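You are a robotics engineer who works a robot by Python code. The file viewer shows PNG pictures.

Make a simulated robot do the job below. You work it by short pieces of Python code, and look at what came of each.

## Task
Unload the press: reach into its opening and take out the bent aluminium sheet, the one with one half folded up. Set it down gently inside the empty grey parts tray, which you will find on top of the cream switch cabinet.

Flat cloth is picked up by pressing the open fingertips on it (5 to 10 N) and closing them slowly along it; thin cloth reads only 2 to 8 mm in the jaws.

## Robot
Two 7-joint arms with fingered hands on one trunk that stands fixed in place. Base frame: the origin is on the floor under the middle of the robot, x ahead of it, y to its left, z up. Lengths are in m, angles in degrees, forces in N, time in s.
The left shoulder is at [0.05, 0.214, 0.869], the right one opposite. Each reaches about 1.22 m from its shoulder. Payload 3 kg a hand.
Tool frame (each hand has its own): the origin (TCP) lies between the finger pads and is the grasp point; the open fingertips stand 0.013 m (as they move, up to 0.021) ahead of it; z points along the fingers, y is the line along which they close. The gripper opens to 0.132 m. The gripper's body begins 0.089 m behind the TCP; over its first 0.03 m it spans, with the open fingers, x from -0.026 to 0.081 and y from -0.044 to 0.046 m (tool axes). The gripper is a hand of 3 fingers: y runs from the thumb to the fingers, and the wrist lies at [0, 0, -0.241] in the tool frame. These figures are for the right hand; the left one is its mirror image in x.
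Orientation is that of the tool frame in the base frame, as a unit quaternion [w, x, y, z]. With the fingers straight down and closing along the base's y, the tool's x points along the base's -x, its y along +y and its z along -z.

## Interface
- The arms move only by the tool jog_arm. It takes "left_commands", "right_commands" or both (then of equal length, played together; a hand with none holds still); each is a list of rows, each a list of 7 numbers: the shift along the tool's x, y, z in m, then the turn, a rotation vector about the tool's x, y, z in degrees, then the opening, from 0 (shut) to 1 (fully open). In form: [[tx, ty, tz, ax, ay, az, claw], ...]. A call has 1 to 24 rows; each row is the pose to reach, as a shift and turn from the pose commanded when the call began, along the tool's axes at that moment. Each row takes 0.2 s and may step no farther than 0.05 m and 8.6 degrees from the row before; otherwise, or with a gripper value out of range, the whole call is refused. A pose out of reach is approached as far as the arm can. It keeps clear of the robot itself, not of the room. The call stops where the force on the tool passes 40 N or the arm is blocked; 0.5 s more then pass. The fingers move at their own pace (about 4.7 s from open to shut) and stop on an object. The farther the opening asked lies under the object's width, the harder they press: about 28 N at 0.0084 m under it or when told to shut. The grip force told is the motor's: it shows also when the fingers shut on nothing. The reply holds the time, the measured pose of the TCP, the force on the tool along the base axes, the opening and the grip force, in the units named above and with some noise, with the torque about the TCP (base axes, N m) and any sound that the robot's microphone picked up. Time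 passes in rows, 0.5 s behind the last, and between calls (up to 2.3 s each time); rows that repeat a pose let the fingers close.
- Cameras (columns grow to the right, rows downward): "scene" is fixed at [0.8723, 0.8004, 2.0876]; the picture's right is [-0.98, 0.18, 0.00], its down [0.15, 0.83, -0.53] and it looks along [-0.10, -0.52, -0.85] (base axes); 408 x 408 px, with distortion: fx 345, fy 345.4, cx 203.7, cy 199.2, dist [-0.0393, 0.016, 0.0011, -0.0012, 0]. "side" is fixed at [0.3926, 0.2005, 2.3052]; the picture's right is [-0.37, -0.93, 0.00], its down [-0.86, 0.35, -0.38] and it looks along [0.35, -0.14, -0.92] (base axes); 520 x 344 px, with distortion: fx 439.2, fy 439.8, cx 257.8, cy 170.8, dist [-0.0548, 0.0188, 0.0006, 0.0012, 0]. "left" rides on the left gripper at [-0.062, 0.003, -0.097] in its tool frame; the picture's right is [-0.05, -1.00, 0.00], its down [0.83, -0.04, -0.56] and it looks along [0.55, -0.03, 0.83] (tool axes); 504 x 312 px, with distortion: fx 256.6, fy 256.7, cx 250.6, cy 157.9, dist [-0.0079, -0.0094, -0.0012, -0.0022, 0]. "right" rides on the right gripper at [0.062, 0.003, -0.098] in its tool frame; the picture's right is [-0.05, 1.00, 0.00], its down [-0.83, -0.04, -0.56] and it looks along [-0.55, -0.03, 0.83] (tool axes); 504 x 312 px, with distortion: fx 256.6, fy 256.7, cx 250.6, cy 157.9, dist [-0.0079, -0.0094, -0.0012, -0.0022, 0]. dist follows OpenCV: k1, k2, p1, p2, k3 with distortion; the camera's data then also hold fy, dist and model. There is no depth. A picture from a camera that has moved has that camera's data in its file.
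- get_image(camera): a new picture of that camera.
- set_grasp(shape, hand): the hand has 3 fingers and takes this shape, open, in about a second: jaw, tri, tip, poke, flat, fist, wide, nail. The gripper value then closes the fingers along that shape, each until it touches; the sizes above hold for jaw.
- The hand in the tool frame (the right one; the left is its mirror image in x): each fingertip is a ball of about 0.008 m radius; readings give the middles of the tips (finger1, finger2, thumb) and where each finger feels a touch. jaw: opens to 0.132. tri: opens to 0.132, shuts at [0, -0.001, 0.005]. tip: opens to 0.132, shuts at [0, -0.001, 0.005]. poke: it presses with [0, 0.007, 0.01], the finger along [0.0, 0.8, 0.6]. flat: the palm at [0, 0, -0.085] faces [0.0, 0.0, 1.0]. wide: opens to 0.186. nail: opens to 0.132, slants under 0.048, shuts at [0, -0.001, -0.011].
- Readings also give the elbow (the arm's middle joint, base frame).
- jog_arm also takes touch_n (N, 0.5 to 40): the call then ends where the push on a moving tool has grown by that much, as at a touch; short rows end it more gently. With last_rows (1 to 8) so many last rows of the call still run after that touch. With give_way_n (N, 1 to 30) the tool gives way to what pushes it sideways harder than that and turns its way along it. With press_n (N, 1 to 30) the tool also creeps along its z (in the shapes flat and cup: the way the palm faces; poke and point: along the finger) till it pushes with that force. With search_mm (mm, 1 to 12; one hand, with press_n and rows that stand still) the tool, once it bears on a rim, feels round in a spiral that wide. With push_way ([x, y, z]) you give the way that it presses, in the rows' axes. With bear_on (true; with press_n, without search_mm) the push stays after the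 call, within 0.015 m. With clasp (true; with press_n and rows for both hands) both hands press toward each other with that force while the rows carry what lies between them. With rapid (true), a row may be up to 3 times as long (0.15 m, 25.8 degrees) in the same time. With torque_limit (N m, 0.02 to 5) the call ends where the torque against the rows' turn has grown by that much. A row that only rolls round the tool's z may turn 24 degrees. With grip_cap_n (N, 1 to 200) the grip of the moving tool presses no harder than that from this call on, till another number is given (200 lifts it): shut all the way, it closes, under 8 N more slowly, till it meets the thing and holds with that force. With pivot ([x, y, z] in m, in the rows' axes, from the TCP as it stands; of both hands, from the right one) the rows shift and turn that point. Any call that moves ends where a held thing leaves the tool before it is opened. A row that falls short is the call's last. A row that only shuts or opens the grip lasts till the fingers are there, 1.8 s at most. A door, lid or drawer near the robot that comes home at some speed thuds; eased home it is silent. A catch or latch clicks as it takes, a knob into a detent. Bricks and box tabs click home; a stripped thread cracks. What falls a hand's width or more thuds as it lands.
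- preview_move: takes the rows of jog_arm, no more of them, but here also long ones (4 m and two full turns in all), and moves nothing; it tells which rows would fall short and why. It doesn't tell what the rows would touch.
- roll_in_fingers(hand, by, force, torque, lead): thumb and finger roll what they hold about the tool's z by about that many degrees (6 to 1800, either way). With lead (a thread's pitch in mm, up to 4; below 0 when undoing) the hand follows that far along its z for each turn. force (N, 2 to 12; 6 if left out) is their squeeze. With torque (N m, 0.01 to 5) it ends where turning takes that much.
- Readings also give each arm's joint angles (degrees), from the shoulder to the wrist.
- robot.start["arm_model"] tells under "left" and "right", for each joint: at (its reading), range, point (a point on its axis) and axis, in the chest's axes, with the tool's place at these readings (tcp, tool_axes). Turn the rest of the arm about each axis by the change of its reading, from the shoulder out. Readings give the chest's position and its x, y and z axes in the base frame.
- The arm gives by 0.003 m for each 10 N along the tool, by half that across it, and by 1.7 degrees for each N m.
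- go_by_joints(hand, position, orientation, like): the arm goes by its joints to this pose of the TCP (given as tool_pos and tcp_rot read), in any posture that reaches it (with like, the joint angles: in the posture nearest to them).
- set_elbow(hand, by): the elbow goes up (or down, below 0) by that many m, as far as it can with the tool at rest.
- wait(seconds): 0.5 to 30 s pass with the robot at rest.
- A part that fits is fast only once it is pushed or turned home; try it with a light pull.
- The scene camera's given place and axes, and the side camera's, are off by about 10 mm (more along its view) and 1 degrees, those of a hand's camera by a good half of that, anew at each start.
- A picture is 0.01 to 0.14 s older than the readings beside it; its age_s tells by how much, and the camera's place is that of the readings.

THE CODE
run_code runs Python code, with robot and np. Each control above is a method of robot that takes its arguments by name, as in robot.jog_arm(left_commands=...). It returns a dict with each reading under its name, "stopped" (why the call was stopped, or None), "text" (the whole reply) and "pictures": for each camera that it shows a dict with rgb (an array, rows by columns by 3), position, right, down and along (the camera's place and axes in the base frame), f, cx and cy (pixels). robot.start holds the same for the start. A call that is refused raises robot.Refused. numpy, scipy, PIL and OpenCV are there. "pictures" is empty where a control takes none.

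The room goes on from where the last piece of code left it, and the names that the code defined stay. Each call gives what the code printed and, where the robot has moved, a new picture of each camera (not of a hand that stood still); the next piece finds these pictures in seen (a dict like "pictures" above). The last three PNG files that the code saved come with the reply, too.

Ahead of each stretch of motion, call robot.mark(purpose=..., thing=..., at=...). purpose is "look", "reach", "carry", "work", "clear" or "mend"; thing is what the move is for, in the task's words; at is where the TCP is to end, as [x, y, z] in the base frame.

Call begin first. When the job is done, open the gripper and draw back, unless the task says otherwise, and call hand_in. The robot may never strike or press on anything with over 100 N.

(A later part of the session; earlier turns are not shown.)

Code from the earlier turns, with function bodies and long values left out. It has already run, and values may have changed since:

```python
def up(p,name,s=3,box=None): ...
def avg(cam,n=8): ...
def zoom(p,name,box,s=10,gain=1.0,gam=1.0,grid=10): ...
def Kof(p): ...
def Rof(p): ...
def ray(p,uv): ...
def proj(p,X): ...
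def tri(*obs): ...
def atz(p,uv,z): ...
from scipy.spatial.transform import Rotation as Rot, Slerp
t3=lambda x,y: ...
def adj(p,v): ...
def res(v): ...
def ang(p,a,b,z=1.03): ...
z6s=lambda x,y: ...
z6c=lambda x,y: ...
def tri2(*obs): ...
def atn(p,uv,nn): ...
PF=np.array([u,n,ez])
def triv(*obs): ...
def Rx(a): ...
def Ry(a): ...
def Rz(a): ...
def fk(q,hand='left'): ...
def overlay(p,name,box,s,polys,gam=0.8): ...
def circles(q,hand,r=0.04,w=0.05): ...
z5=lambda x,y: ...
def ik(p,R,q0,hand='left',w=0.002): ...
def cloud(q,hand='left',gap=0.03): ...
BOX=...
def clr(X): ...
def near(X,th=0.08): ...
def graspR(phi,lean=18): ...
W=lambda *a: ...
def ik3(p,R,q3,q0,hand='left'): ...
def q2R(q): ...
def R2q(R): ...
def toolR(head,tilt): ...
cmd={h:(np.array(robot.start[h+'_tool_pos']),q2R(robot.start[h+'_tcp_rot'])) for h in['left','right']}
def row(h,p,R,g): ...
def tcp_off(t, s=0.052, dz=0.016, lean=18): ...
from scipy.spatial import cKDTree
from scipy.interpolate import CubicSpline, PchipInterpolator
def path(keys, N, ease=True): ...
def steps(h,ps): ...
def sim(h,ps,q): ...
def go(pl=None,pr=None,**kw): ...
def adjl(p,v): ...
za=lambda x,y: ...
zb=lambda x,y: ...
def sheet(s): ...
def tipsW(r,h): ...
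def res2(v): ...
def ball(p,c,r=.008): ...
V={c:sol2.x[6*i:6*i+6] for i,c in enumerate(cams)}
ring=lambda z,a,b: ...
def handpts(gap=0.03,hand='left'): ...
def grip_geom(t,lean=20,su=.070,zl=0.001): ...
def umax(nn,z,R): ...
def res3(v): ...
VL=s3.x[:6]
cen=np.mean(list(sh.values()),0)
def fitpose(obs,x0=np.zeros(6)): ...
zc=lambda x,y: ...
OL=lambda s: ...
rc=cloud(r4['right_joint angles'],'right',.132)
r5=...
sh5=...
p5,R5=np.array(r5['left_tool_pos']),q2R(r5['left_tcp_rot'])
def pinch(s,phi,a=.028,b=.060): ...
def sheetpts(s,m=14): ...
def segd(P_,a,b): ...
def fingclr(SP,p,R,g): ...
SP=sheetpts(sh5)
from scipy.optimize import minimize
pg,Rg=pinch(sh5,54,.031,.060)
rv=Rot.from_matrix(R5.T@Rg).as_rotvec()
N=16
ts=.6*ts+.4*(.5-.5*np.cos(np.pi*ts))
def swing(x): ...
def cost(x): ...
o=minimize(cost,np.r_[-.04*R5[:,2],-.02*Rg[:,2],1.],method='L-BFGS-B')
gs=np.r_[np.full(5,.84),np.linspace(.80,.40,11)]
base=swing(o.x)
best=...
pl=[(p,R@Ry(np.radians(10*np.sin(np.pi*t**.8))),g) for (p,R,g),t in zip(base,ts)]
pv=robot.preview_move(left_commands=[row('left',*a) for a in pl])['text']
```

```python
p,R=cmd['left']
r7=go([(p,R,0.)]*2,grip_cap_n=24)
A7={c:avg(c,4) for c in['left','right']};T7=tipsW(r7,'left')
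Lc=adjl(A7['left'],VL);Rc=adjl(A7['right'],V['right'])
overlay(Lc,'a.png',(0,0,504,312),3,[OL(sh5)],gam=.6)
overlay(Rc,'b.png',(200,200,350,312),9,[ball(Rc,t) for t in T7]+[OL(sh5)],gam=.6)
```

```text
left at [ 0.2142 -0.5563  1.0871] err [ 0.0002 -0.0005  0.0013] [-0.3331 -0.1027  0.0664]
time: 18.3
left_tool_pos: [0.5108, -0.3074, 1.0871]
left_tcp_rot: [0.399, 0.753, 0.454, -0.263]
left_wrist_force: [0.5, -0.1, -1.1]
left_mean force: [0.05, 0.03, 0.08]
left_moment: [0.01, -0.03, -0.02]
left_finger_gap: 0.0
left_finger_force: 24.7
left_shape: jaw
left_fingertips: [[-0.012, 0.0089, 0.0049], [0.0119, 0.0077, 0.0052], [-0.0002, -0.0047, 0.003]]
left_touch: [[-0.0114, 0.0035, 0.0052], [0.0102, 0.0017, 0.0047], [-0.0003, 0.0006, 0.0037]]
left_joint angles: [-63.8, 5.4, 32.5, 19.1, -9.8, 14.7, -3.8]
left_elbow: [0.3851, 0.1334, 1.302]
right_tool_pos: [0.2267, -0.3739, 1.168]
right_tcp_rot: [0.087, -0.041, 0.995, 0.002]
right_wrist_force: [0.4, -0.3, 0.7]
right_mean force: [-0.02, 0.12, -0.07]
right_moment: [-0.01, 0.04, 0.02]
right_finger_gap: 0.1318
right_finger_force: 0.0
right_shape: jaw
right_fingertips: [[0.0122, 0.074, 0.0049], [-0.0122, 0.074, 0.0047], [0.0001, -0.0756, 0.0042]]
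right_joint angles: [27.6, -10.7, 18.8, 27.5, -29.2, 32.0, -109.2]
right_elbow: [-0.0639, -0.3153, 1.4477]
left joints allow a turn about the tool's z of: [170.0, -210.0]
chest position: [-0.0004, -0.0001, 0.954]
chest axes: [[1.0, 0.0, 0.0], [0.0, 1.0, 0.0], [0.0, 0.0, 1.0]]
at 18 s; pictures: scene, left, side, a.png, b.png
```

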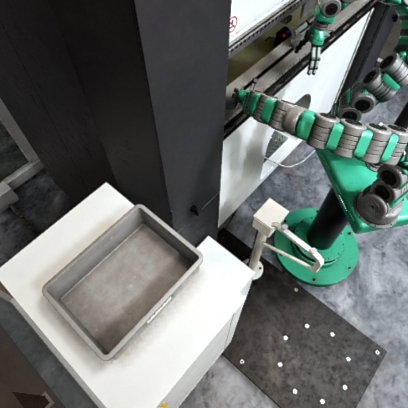

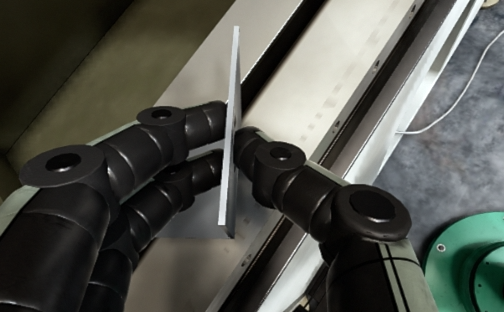

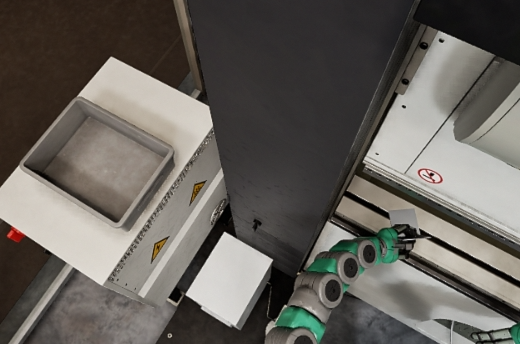

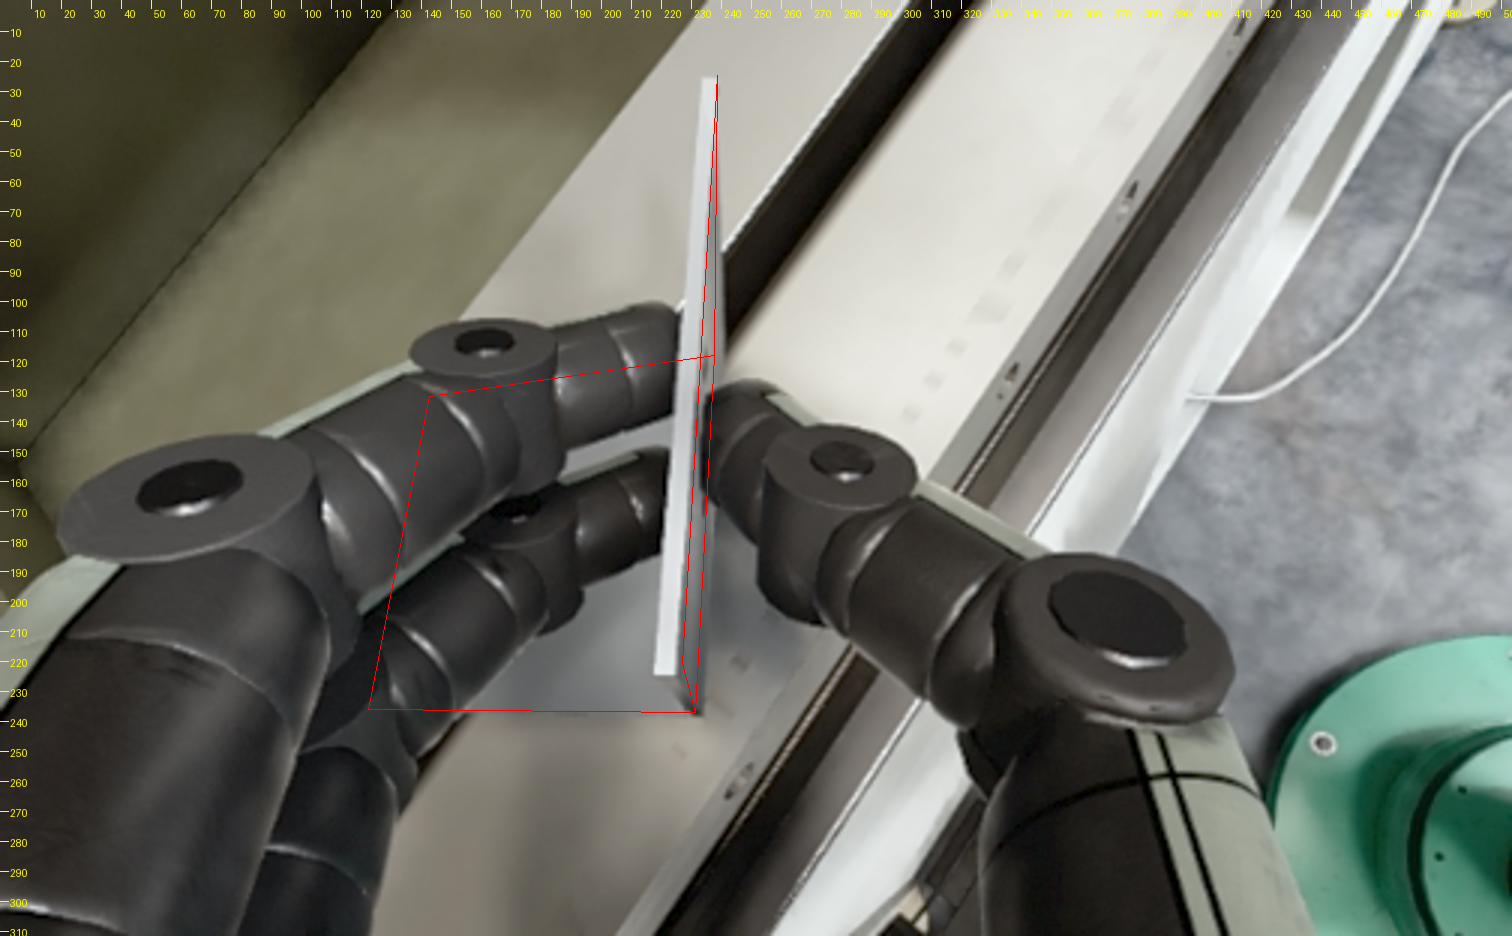

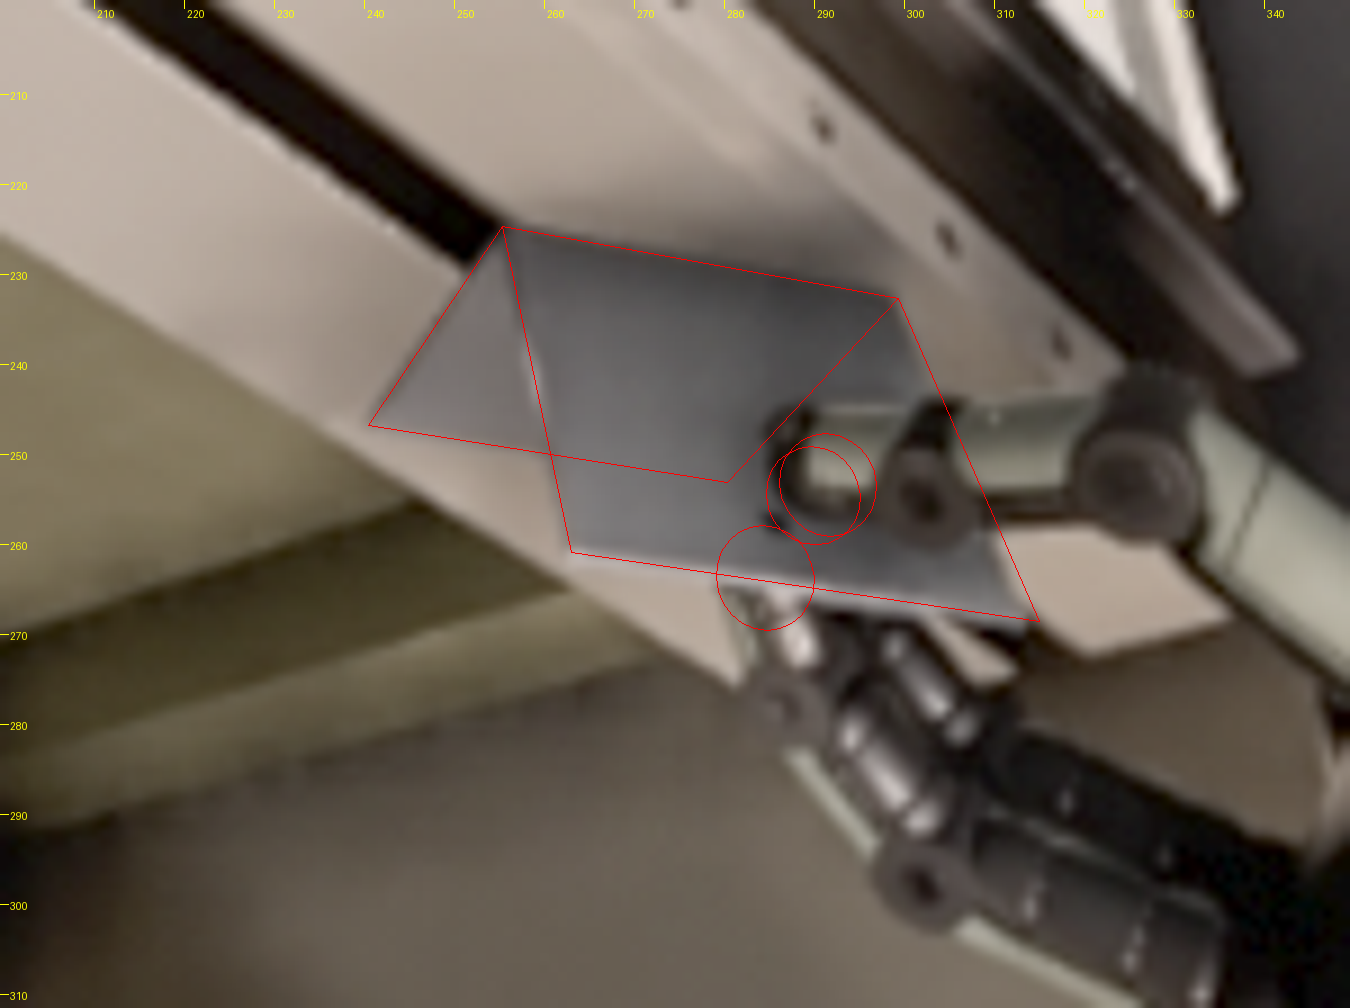

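```python
pg,Rg=cmd['left'];g0=PF@pg
p7,R7=np.array(r7['left_tool_pos']),q2R(r7['left_tcp_rot']);ST=(SP-p7)@R7
def cpath(keys,N,R0,g=0.,ease=.4):
    K=np.array(keys,float);d=np.sqrt((np.diff(K[:,:3],axis=0)**2).sum(1)+(0.0058*np.diff(K[:,3]))**2)
    s=np.r_[0,np.cumsum(d)];f=PchipInterpolator(s/s[-1],K);t=np.arange(1,N+1)/N;t=(1-ease)*t+ease*(.5-.5*np.cos(np.pi*t))
    return [(W(*k[:3]),Rz(np.radians(k[3]))@R0,g) for k in f(t)]
Kl=[g0[0],g0[1]+.008,g0[2]+.03,0]
keys=[Kl,[.24,-.42,1.17,18],[.40,-.29,1.235,55],[.66,-.25,1.285,85],[.95,-.285,1.29,97]]
pc=cpath(keys,24,Rg)
for a,b in zip(pc,sim('left',pc,r7['left_joint angles'])): print((PF@a[0]).round(3),b[0].round(0),round(b[1],4),near(b[2],.1),near(a[0]+ST@a[1].T,.1),round(cKDTree(rc).query(b[2])[0].min(),2))
Rt=Rz(np.radians(97))@Rg
print([(z,round(umax(-.297,z,Rt),3)) for z in [1.29,1.26,1.23,1.2,1.17]])
robot.mark(purpose='carry',thing='bent aluminium sheet',at=W(1.04,-.297,1.17).tolist())
r8=go(cpath([[*g0,0],Kl],4,Rg))
A8={c:avg(c,4) for c in['left','right']}
def held(r,s=sh5,p0=p7,R0=R7):
    p,R=np.array(r['left_tool_pos']),q2R(r['left_tcp_rot']);return {k:p+R@R0.T@(X-p0) for k,X in s.items()}
Lc=adjl(A8['left'],VL);Rc=adjl(A8['right'],V['right'])
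overlay(Lc,'a.png',(0,0,504,312),3,[OL(held(r8))],gam=.6)
overlay(Rc,'b.png',(200,200,350,312),9,[OL(held(r8))],gam=.6)
```

```text
[ 0.215 -0.524  1.126] [-58.   3.  30.  21. -12.  14.   4.] 0.0 {'beam': 0.087, 'col': 0.091, 'die': 0.076} {'die': 0.039, 'rail': 0.088} 0.21
[ 0.219 -0.497  1.137] [-53.   2.  29.  24. -14.  12.  10.] 0.0 {'die': 0.095} {'die': 0.049, 'rail': 0.098} 0.2
[ 0.224 -0.469  1.148] [-47.   1.  27.  26. -15.  10.  15.] 0.0 {} {'die': 0.061} 0.2
[ 0.232 -0.442  1.16 ] [-42.  -1.  25.  28. -15.   9.  20.] 0.0 {} {'die': 0.073} 0.2
[ 0.242 -0.416  1.172] [-38.  -2.  23.  30. -14.   8.  25.] 0.0 {} {'die': 0.089} 0.21
[ 0.256 -0.391  1.183] [-33.  -4.  21.  31. -12.   7.  29.] 0.0 {} {'col': 0.099} 0.22
[ 0.278 -0.365  1.195] [-29.  -5.  19.  32. -11.   7.  34.] 0.0 {} {'col': 0.093} 0.25
[ 0.305 -0.341  1.206] [-25.  -6.  17.  32.  -9.   7.  37.] 0.0 {} {'col': 0.073} 0.28
[ 0.338 -0.318  1.217] [-21.  -7.  15.  32.  -8.   7.  41.] 0.0 {} {'col': 0.067} 0.31
[ 0.373 -0.3    1.227] [-18.  -7.  13.  32.  -7.   7.  44.] 0.0 {} {'col': 0.092} 0.31
[ 0.409 -0.287  1.237] [-16.  -7.  11.  31.  -6.   8.  47.] 0.0 {} {} 0.31
[ 0.448 -0.277  1.248] [-13.  -7.  10.  31.  -6.   8.  49.] 0.0 {} {} 0.31
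[ 0.492 -0.267  1.26 ] [-11.  -6.   8.  30.  -5.   8.  52.] 0.0 {} {} 0.31
[ 0.539 -0.259  1.27 ] [-8. -5.  7. 28. -5.  9. 54.] 0.0 {} {} 0.31
[ 0.586 -0.254  1.278] [-5. -4.  6. 27. -5.  9. 56.] 0.0 {} {} 0.31
[ 0.634 -0.25   1.284] [-3. -2.  6. 25. -5.  9. 57.] 0.0 {} {} 0.3
[ 0.679 -0.25   1.286] [-2. -0.  6. 24. -5. 10. 57.] 0.0 {} {} 0.3
[ 0.724 -0.252  1.287] [-1.  2.  5. 22. -5. 10. 58.] 0.0 {} {'rimU': 0.069, 'rimN': 0.092} 0.31
[ 0.768 -0.255  1.288] [ 0.  4.  5. 20. -5. 11. 58.] 0.0 {} {'rimU': 0.039, 'rimN': 0.062} 0.31
[ 0.81  -0.26   1.289] [ 1.  6.  5. 17. -5. 12. 58.] 0.0 {} {'rimU': 0.036, 'rimN': 0.042} 0.31
[ 0.849 -0.266  1.289] [ 1.  8.  5. 15. -4. 13. 58.] 0.0 {'rimU': 0.084} {'rimU': 0.037, 'rimN': 0.037} 0.31
[ 0.886 -0.272  1.29 ] [ 1. 10.  5. 12. -3. 15. 57.] 0.0 {'rimU': 0.073} {'rimU': 0.037, 'rimN': 0.038} 0.31
[ 0.92  -0.278  1.29 ] [ 2. 12.  5.  9. -1. 17. 56.] 0.0 {'rimU': 0.074} {'rimU': 0.038, 'rimN': 0.04} 0.32
[ 0.95  -0.285  1.29 ] [ 4. 15.  4.  5.  2. 19. 56.] 0.0 {'rimU': 0.082} {'rimU': 0.051, 'rimN': 0.043} 0.32
[(1.29, np.float64(0.975)), (1.26, np.float64(0.996)), (1.23, np.float64(1.015)), (1.2, np.float64(1.032)), (1.17, np.float64(1.048))]
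left at [ 0.2146 -0.5492  1.1154] err [ 0.0005 -0.0014 -0.0004] [-0.1949 -0.1371  0.0817]
time: 19.6
left_tool_pos: [0.5067, -0.3016, 1.1154]
left_tcp_rot: [0.398, 0.753, 0.454, -0.262]
left_wrist_force: [0.5, 0.4, -1.4]
left_moment: [0.0, 0.03, 0.02]
left_finger_gap: 0.0
left_finger_force: 24.1
left_shape: jaw
left_fingertips: [[-0.012, 0.0089, 0.0049], [0.0117, 0.0074, 0.005], [-0.0002, -0.0047, 0.003]]
left_touch: [[-0.0119, 0.0032, 0.0037], [0.0105, 0.0021, 0.0051], [0.0003, 0.0015, 0.0045]]
left_joint angles: [-60.8, 5.2, 29.4, 19.4, -4.5, 15.3, -3.5]
left_elbow: [0.3759, 0.141, 1.3272]
right_tool_pos: [0.2267, -0.3739, 1.168]
right_tcp_rot: [0.086, -0.041, 0.995, 0.002]
right_wrist_force: [-0.2, -0.4, 0.1]
right_moment: [-0.01, 0.0, 0.04]
right_finger_gap: 0.1318
right_finger_force: 0.1
right_shape: jaw
right_fingertips: [[0.0122, 0.074, 0.0049], [-0.0122, 0.074, 0.0047], [0.0001, -0.0756, 0.0042]]
right_joint angles: [27.6, -10.7, 18.8, 27.5, -29.3, 32.0, -109.2]
right_elbow: [-0.0639, -0.3153, 1.4477]
left joints allow a turn about the tool's z of: [170.0, -200.0]
chest position: [-0.0004, -0.0001, 0.954]
chest axes: [[1.0, 0.0, 0.0], [0.0, 1.0, 0.0], [0.0, 0.0, 1.0]]
at 20 s; pictures: scene, left, side, a.png, b.png
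```

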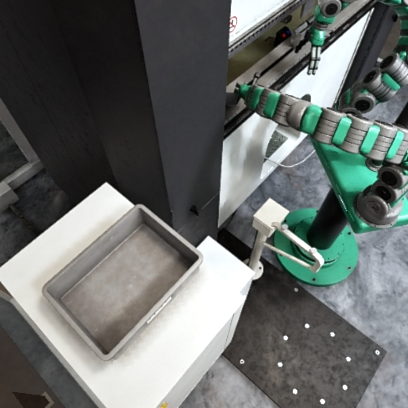

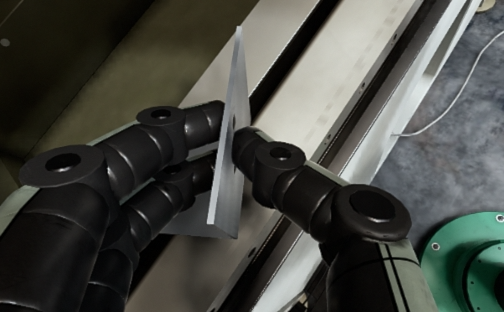

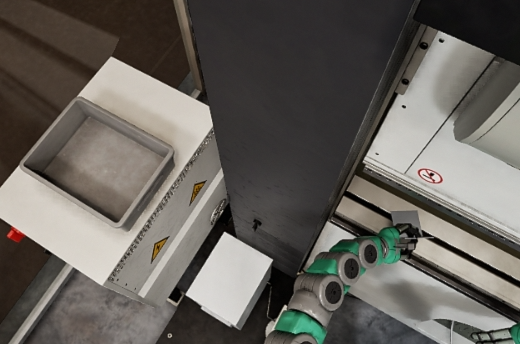

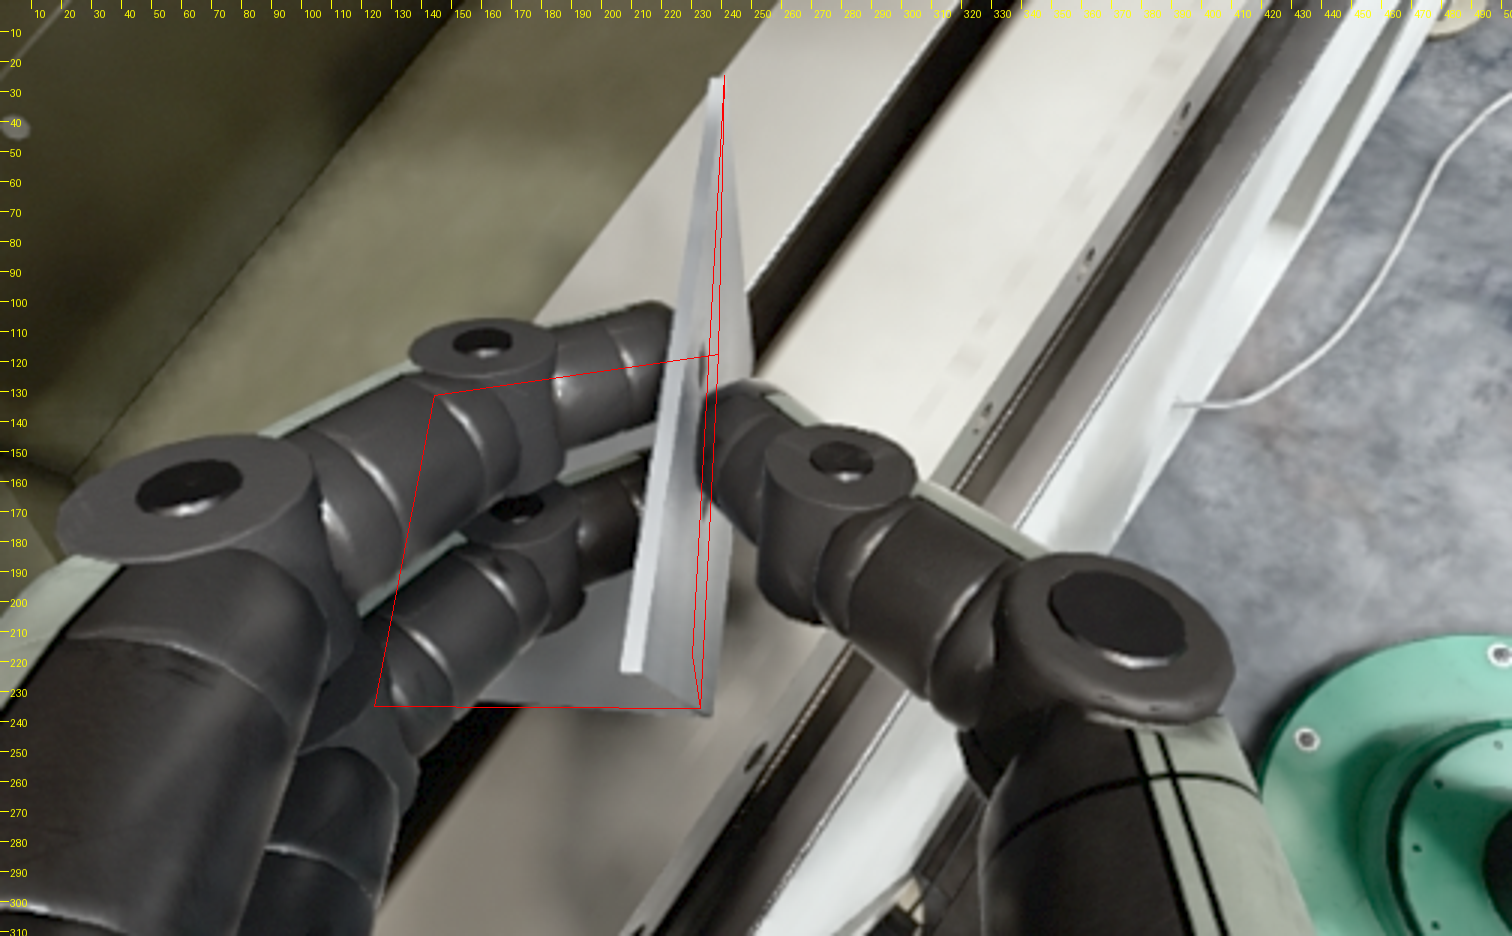

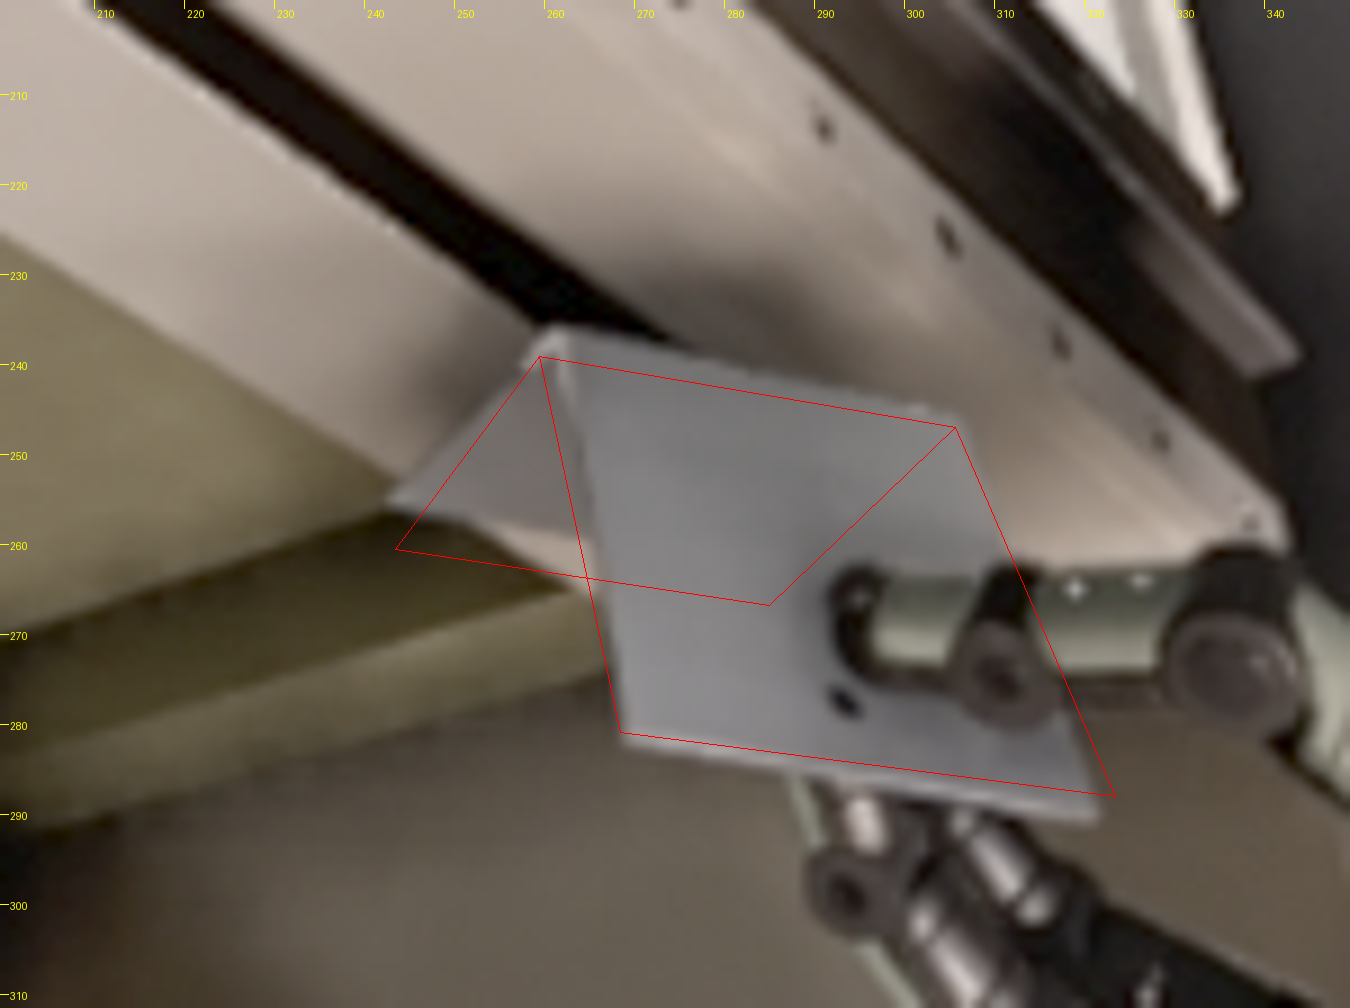

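```python
keys=[Kl,[.24,-.41,1.175,16],[.40,-.28,1.24,55],[.66,-.25,1.298,85],[.93,-.285,1.30,97]]
pc=cpath(keys,24,Rg,ease=.45);print(steps('left',pc))
s=sim('left',pc,r8['left_joint angles']);print(min(min(clr(x[2]).values()) for x in s),min(min(clr(a[0]+ST@a[1].T).values()) for a in pc))
pv=robot.preview_move(left_commands=[row('left',*a) for a in pc])['text'];print(pv)
if pv.startswith('every') and steps('left',pc)[0]<.05:
    r9=go(pc)
    A9={c:avg(c,6) for c in['left','scene','side']}
    Lc=adjl(A9['left'],VL);Cc=adjl(A9['scene'],V['scene']);Sc=adjl(A9['side'],V['side']);T9=tipsW(r9,'left')
    rect=lambda u0,u1,n0,n1,z:np.vstack([np.linspace(W(*a,z),W(*b,z),8) for a,b in[((u0,n0),(u1,n0)),((u1,n0),(u1,n1)),((u1,n1),(u0,n1)),((u0,n1),(u0,n0))]])
    TRY=[rect(.911,1.25,-.417,-.171,1.195),rect(.92,1.24,-.409,-.179,1.112)]
    overlay(Lc,'a.png',(0,0,504,312),3,[OL(held(r9))]+TRY,gam=.6)
    overlay(Cc,'b.png',(30,190,240,380),6,[OL(held(r9))]+TRY+[ball(Cc,t) for t in T9],gam=.8)
    overlay(Sc,'c.png',(0,80,220,280),6,[OL(held(r9))]+TRY+[ball(Sc,t) for t in T9],gam=.8)
```

```text
(np.float64(0.049429272931820666), np.float64(7.221743223582591))
0.076 0.039
every row is in reach
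left fingertips at the last pose, as now bent (base frame): [[0.922, 0.35, 1.308], [0.909, 0.359, 1.29], [0.911, 0.343, 1.296]]
left at [ 0.9322 -0.2848  1.299 ] err [ 0.0022  0.0002 -0.001 ] [-0.262   0.1627 -0.1116]
time: 24.9
left_tool_pos: [0.9105, 0.3479, 1.299]
left_tcp_rot: [0.458, 0.159, 0.866, 0.12]
left_wrist_force: [-0.3, 1.3, -0.8]
left_moment: [-0.01, 0.04, -0.04]
left_finger_gap: 0.0
left_finger_force: 24.1
left_shape: jaw
left_fingertips: [[-0.012, 0.0089, 0.0049], [0.0117, 0.0074, 0.005], [-0.0002, -0.0047, 0.003]]
left_touch: [[-0.0122, 0.0032, 0.0036], [0.0103, 0.0024, 0.0051], [-0.001, 0.0011, 0.004]]
left_joint angles: [15.0, 14.0, -2.2, 6.4, 10.1, 18.7, 57.8]
left_elbow: [0.433, 0.2893, 1.3931]
right_tool_pos: [0.2267, -0.3739, 1.168]
right_tcp_rot: [0.087, -0.041, 0.995, 0.002]
right_wrist_force: [-0.4, -0.7, 0.6]
right_moment: [-0.01, 0.02, -0.01]
right_finger_gap: 0.1318
right_finger_force: 0.0
right_shape: jaw
right_fingertips: [[0.0122, 0.074, 0.0049], [-0.0122, 0.074, 0.0047], [0.0001, -0.0756, 0.0042]]
right_joint angles: [27.6, -10.7, 18.8, 27.5, -29.3, 32.0, -109.2]
right_elbow: [-0.0639, -0.3153, 1.4477]
left joints allow a turn about the tool's z of: [240.0, -110.0]
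chest position: [-0.0004, -0.0001, 0.954]
chest axes: [[1.0, 0.0, 0.0], [0.0, 1.0, 0.0], [0.0, 0.0, 1.0]]
at 25 s; pictures: scene, left, side, a.png, b.png, c.png
```

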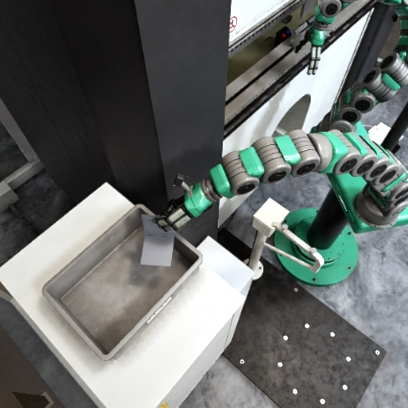

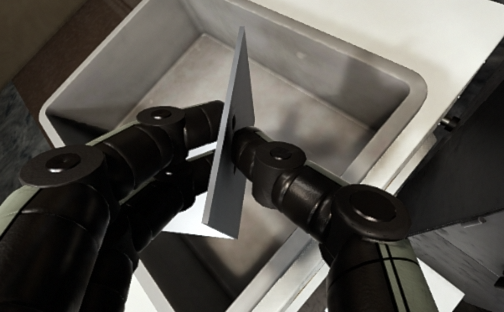

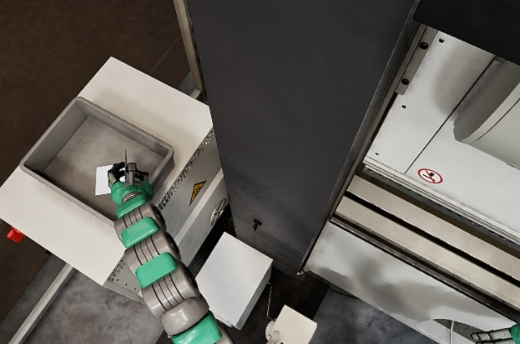

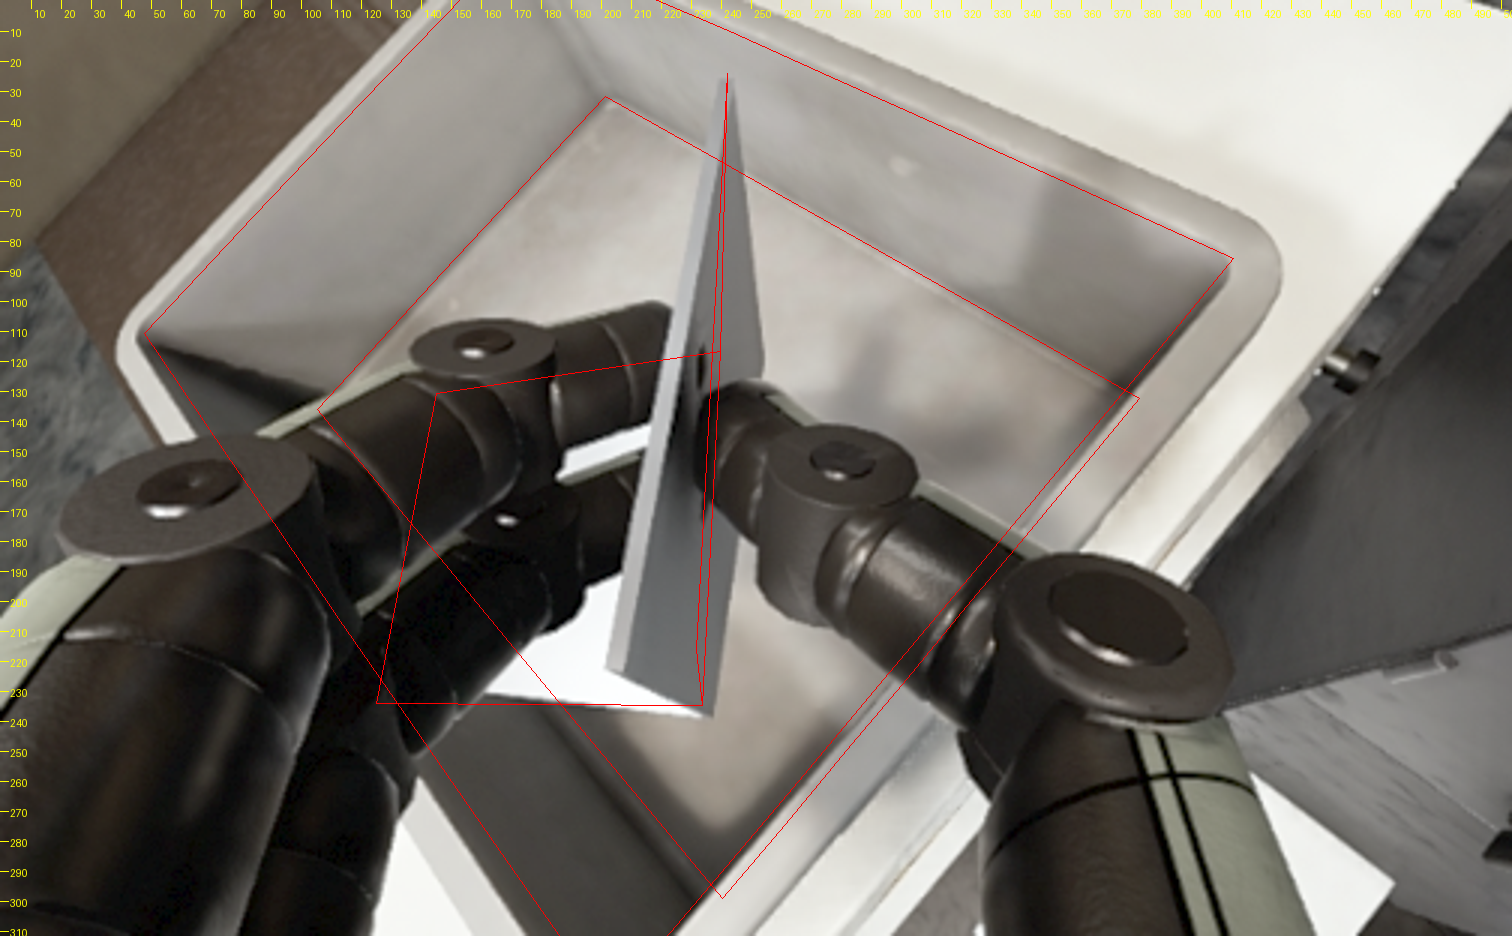

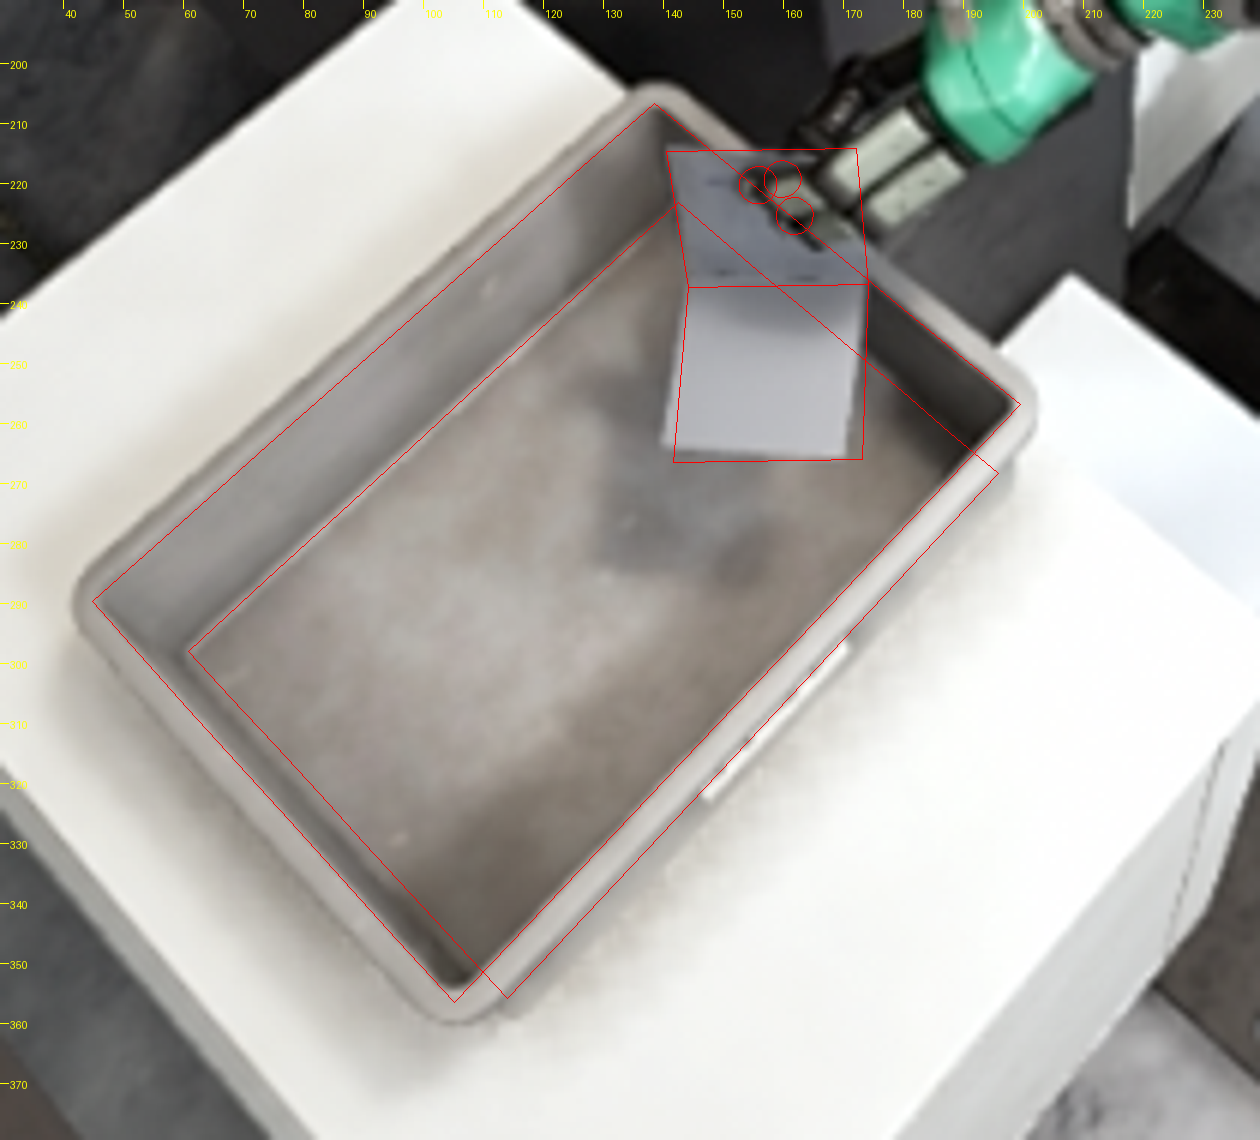

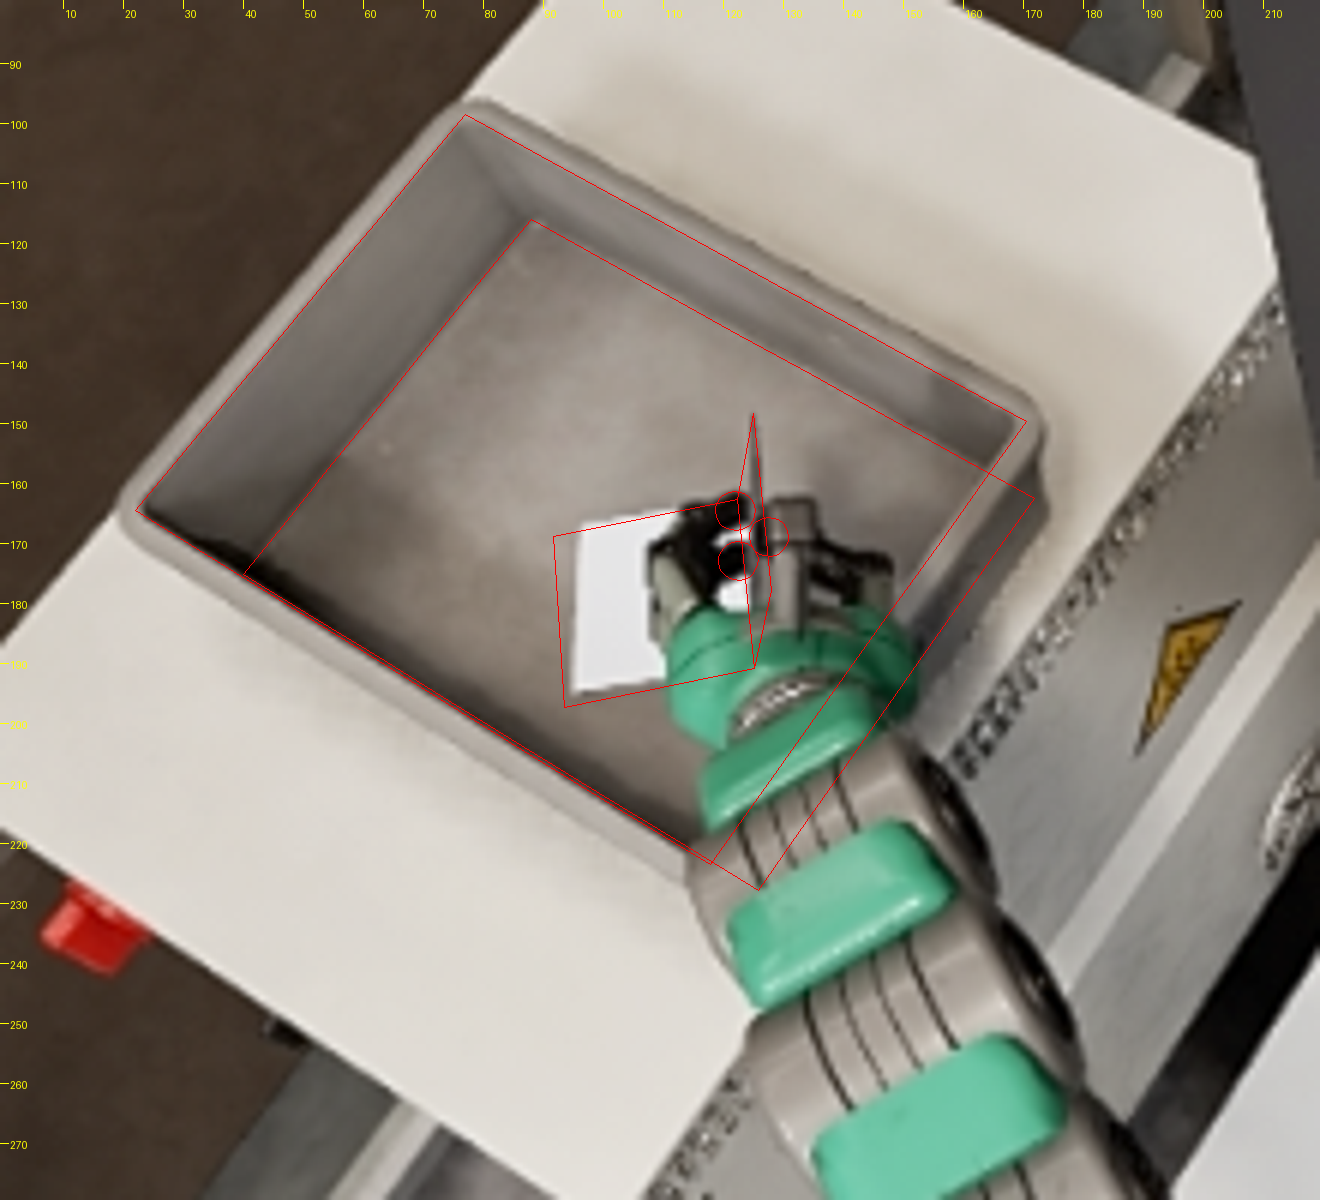

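```python
zC=lambda x,y:(30+x/6-.5,190+y/6-.5);zS=lambda x,y:(x/6-.5,80+y/6-.5)
fl=[]
for a,b,c in [((453,303),(398,838),(384,448)),((611,104),(193,652),(536,222)),((597,145),(236,676),(520,265))]:
    X,e=tri((Lc,t3(*a)),(Cc,zC(*b)),(Sc,zS(*c)));print(PF@X,e);fl.append(X[2])
print('rim',PF@tri((Lc,t3(1233,268)),(Cc,zC(655,104)),(Sc,zS(1024,418)))[0],PF@tri((Lc,t3(138,340)),(Cc,zC(455,992)),(Sc,zS(139,512)))[0])
h9=held(r9);x0=np.r_[np.mean(list(h9.values()),0)-cen,0,0,np.radians(132)]
v,sh9=fitpose([(Lc,'topR',t3(725,78)),(Lc,'topL',t3(617,668)),(Lc,'bendL',t3(708,716)),(Lc,'bendR',t3(760,360)),(Cc,'farR',zC(662,446)),(Cc,'farL',zC(846,458)),(Cc,'bendR',zC(688,278)),(Sc,'farR',zS(579,524)),(Sc,'farL',zS(571,694))],x0)
for k in sh9: print(k,PF@sh9[k],PF@(sh9[k]-h9[k]))
p9,R9=np.array(r9['left_tool_pos']),q2R(r9['left_tcp_rot']);ST9=(sheetpts(sh9)-p9)@R9
zf=float(np.mean(fl));zrest=zf+(p7[2]-1.0282);print('floor',zf,'rest',zrest)
BOX['cab']=([.86,-.6,0],[1.3,0,zf])
Kd=[1.03,-.297,zrest+.02,97]
pd=cpath([keys[-1],[.985,-.294,1.255,97],Kd],9,Rg,ease=.6)
pe=[(W(1.036,-.297,zrest),Rt,0.),(W(1.038,-.297,zrest-.008),Rt,0.)]
s=sim('left',pd+pe,r9['left_joint angles'])
for a,b in zip(pd+pe,s): print((PF@a[0]).round(3),b[0].round(0),round(b[1],4),near(b[2]),near(a[0]+ST9@a[1].T))
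pv=robot.preview_move(left_commands=[row('left',*a) for a in pd+pe])['text'];print(pv)
if pv.startswith('every') and 1.1<zf<1.12 and min(min(clr(a[0]+ST9@a[1].T).values()) for a in pd)>.005:
    r10=go(pd)
    A10={c:avg(c,4) for c in['left','scene','side']}
    zoom(A10['scene'],'b.png',(60,190,260,350),6,gam=.8);zoom(A10['side'],'c.png',(30,100,200,270),6,gam=.8)
```

```text
[ 1.2285 -0.2694  1.1036] [0.0007, 0.0011, 0.0004]
[ 1.2396 -0.4098  1.1068] [0.0008, 0.0003, 0.0009]
[ 1.2334 -0.3874  1.1013] [0.0012, 0.0007, 0.0016]
rim [ 0.9111 -0.4165  1.1949] [ 1.2458 -0.1708  1.1981]
res [ 0.5  0.1 -0.1  0.1 -0.3 -0.6 -0.4 -0.9  0.9  0.5  0.8  0.7  1.3 -1.3  1.   1.1  1.   1.1]
farL [ 0.9905 -0.1981  1.2313] [ 0.0023 -0.0061 -0.0096]
bendL [ 0.9246 -0.2466  1.2421] [-0.0022  0.0005  0.0002]
topL [ 0.9102 -0.2598  1.319 ] [0.0041 0.0067 0.003 ]
farR [ 1.0385 -0.2638  1.229 ] [-0.0041 -0.0112 -0.0112]
bendR [ 0.9726 -0.3124  1.2398] [-0.0085 -0.0046 -0.0014]
topR [ 0.9582 -0.3255  1.3167] [-0.0022  0.0016  0.0014]
floor 1.1039083900529365 rest 1.1628083900529365
[ 0.938 -0.287  1.295] [15. 14. -2.  6. 10. 19. 58.] 0.0 {} {'rimU': 0.047, 'rimN': 0.043}
[ 0.951 -0.289  1.286] [15. 15. -2.  5.  9. 19. 58.] 0.0 {'rimU': 0.079} {'rimU': 0.047, 'rimN': 0.039}
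[ 0.966 -0.292  1.274] [15. 16. -2.  4.  9. 19. 58.] 0.0 {'rimU': 0.077} {'rimU': 0.053, 'rimN': 0.036}
[ 0.982 -0.294  1.258] [15. 18. -2.  3.  9. 19. 57.] 0.0 {'rimU': 0.073} {'rimU': 0.064, 'rimN': 0.036}
[ 0.996 -0.295  1.241] [15. 18. -1.  3.  9. 19. 57.] 0.0 {'rimU': 0.06} {'rimU': 0.075, 'rimN': 0.037, 'cab': 0.068}
[ 1.009 -0.296  1.223] [15. 19. -1.  2.  9. 19. 56.] 0.0 {'rimU': 0.043} {'rimN': 0.038, 'cab': 0.05}
[ 1.019 -0.297  1.206] [15. 20. -1.  2.  9. 19. 56.] 0.0 {'rimU': 0.032, 'rimN': 0.07} {'rimN': 0.039, 'rimF': 0.076, 'cab': 0.033}
[ 1.026 -0.297  1.192] [15. 20. -1.  2. 10. 18. 55.] 0.0 {'rimU': 0.026, 'rimN': 0.06, 'cab': 0.066} {'rimN': 0.039, 'rimF': 0.073, 'cab': 0.019}
[ 1.03  -0.297  1.183] [15. 20. -1.  2. 10. 18. 55.] 0.0 {'rimU': 0.021, 'rimN': 0.054, 'cab': 0.057} {'rimN': 0.039, 'rimF': 0.072, 'cab': 0.009}
[ 1.036 -0.297  1.163] [16. 20. -1.  3. 11. 17. 54.] 0.0 {'rimU': 0.009, 'rimN': 0.041, 'cab': 0.037} {'rimN': 0.039, 'rimF': 0.072, 'cab': -0.011}
[ 1.038 -0.297  1.155] [16. 20. -1.  3. 11. 16. 53.] 0.0 {'rimU': 0.004, 'rimN': 0.036, 'cab': 0.029} {'rimN': 0.041, 'rimF': 0.072, 'cab': -0.019}
every row is in reach
left fingertips at the last pose, as now bent (base frame): [[1.014, 0.407, 1.163], [1.001, 0.415, 1.144], [1.004, 0.399, 1.15]]
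left at [ 1.0304 -0.2974  1.1828] err [ 0.0004 -0.0004 -0.    ] [-0.2274  0.0775 -0.2247]
time: 27.2
left_tool_pos: [0.9957, 0.3983, 1.1828]
left_tcp_rot: [0.459, 0.16, 0.866, 0.12]
left_wrist_force: [0.1, 1.0, -1.2]
left_moment: [-0.04, -0.03, 0.03]
left_finger_gap: 0.0
left_finger_force: 24.1
left_shape: jaw
left_fingertips: [[-0.012, 0.0089, 0.0049], [0.0117, 0.0074, 0.005], [-0.0002, -0.0047, 0.003]]
left_touch: [[-0.0116, 0.003, 0.004], [0.0111, 0.0019, 0.0039], [0.0006, 0.0005, 0.0044]]
left_joint angles: [15.2, 20.6, -1.0, 1.9, 10.2, 18.2, 54.6]
left_elbow: [0.5209, 0.3299, 1.2818]
right_tool_pos: [0.2267, -0.3739, 1.168]
right_tcp_rot: [0.087, -0.041, 0.995, 0.002]
right_wrist_force: [0.1, 1.0, -0.1]
right_moment: [-0.01, 0.01, -0.03]
right_finger_gap: 0.1318
right_finger_force: 0.0
right_shape: jaw
right_fingertips: [[0.0122, 0.074, 0.0049], [-0.0122, 0.074, 0.0047], [0.0001, -0.0756, 0.0042]]
right_joint angles: [27.6, -10.7, 18.9, 27.5, -29.3, 32.0, -109.2]
right_elbow: [-0.0681, -0.3142, 1.4475]
left joints allow a turn about the tool's z of: [230.0, -120.0]
chest position: [-0.0004, -0.0001, 0.954]
chest axes: [[1.0, 0.0, 0.0], [0.0, 1.0, 0.0], [0.0, 0.0, 1.0]]
at 27 s; pictures: scene, left, side, b.png, c.png
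```

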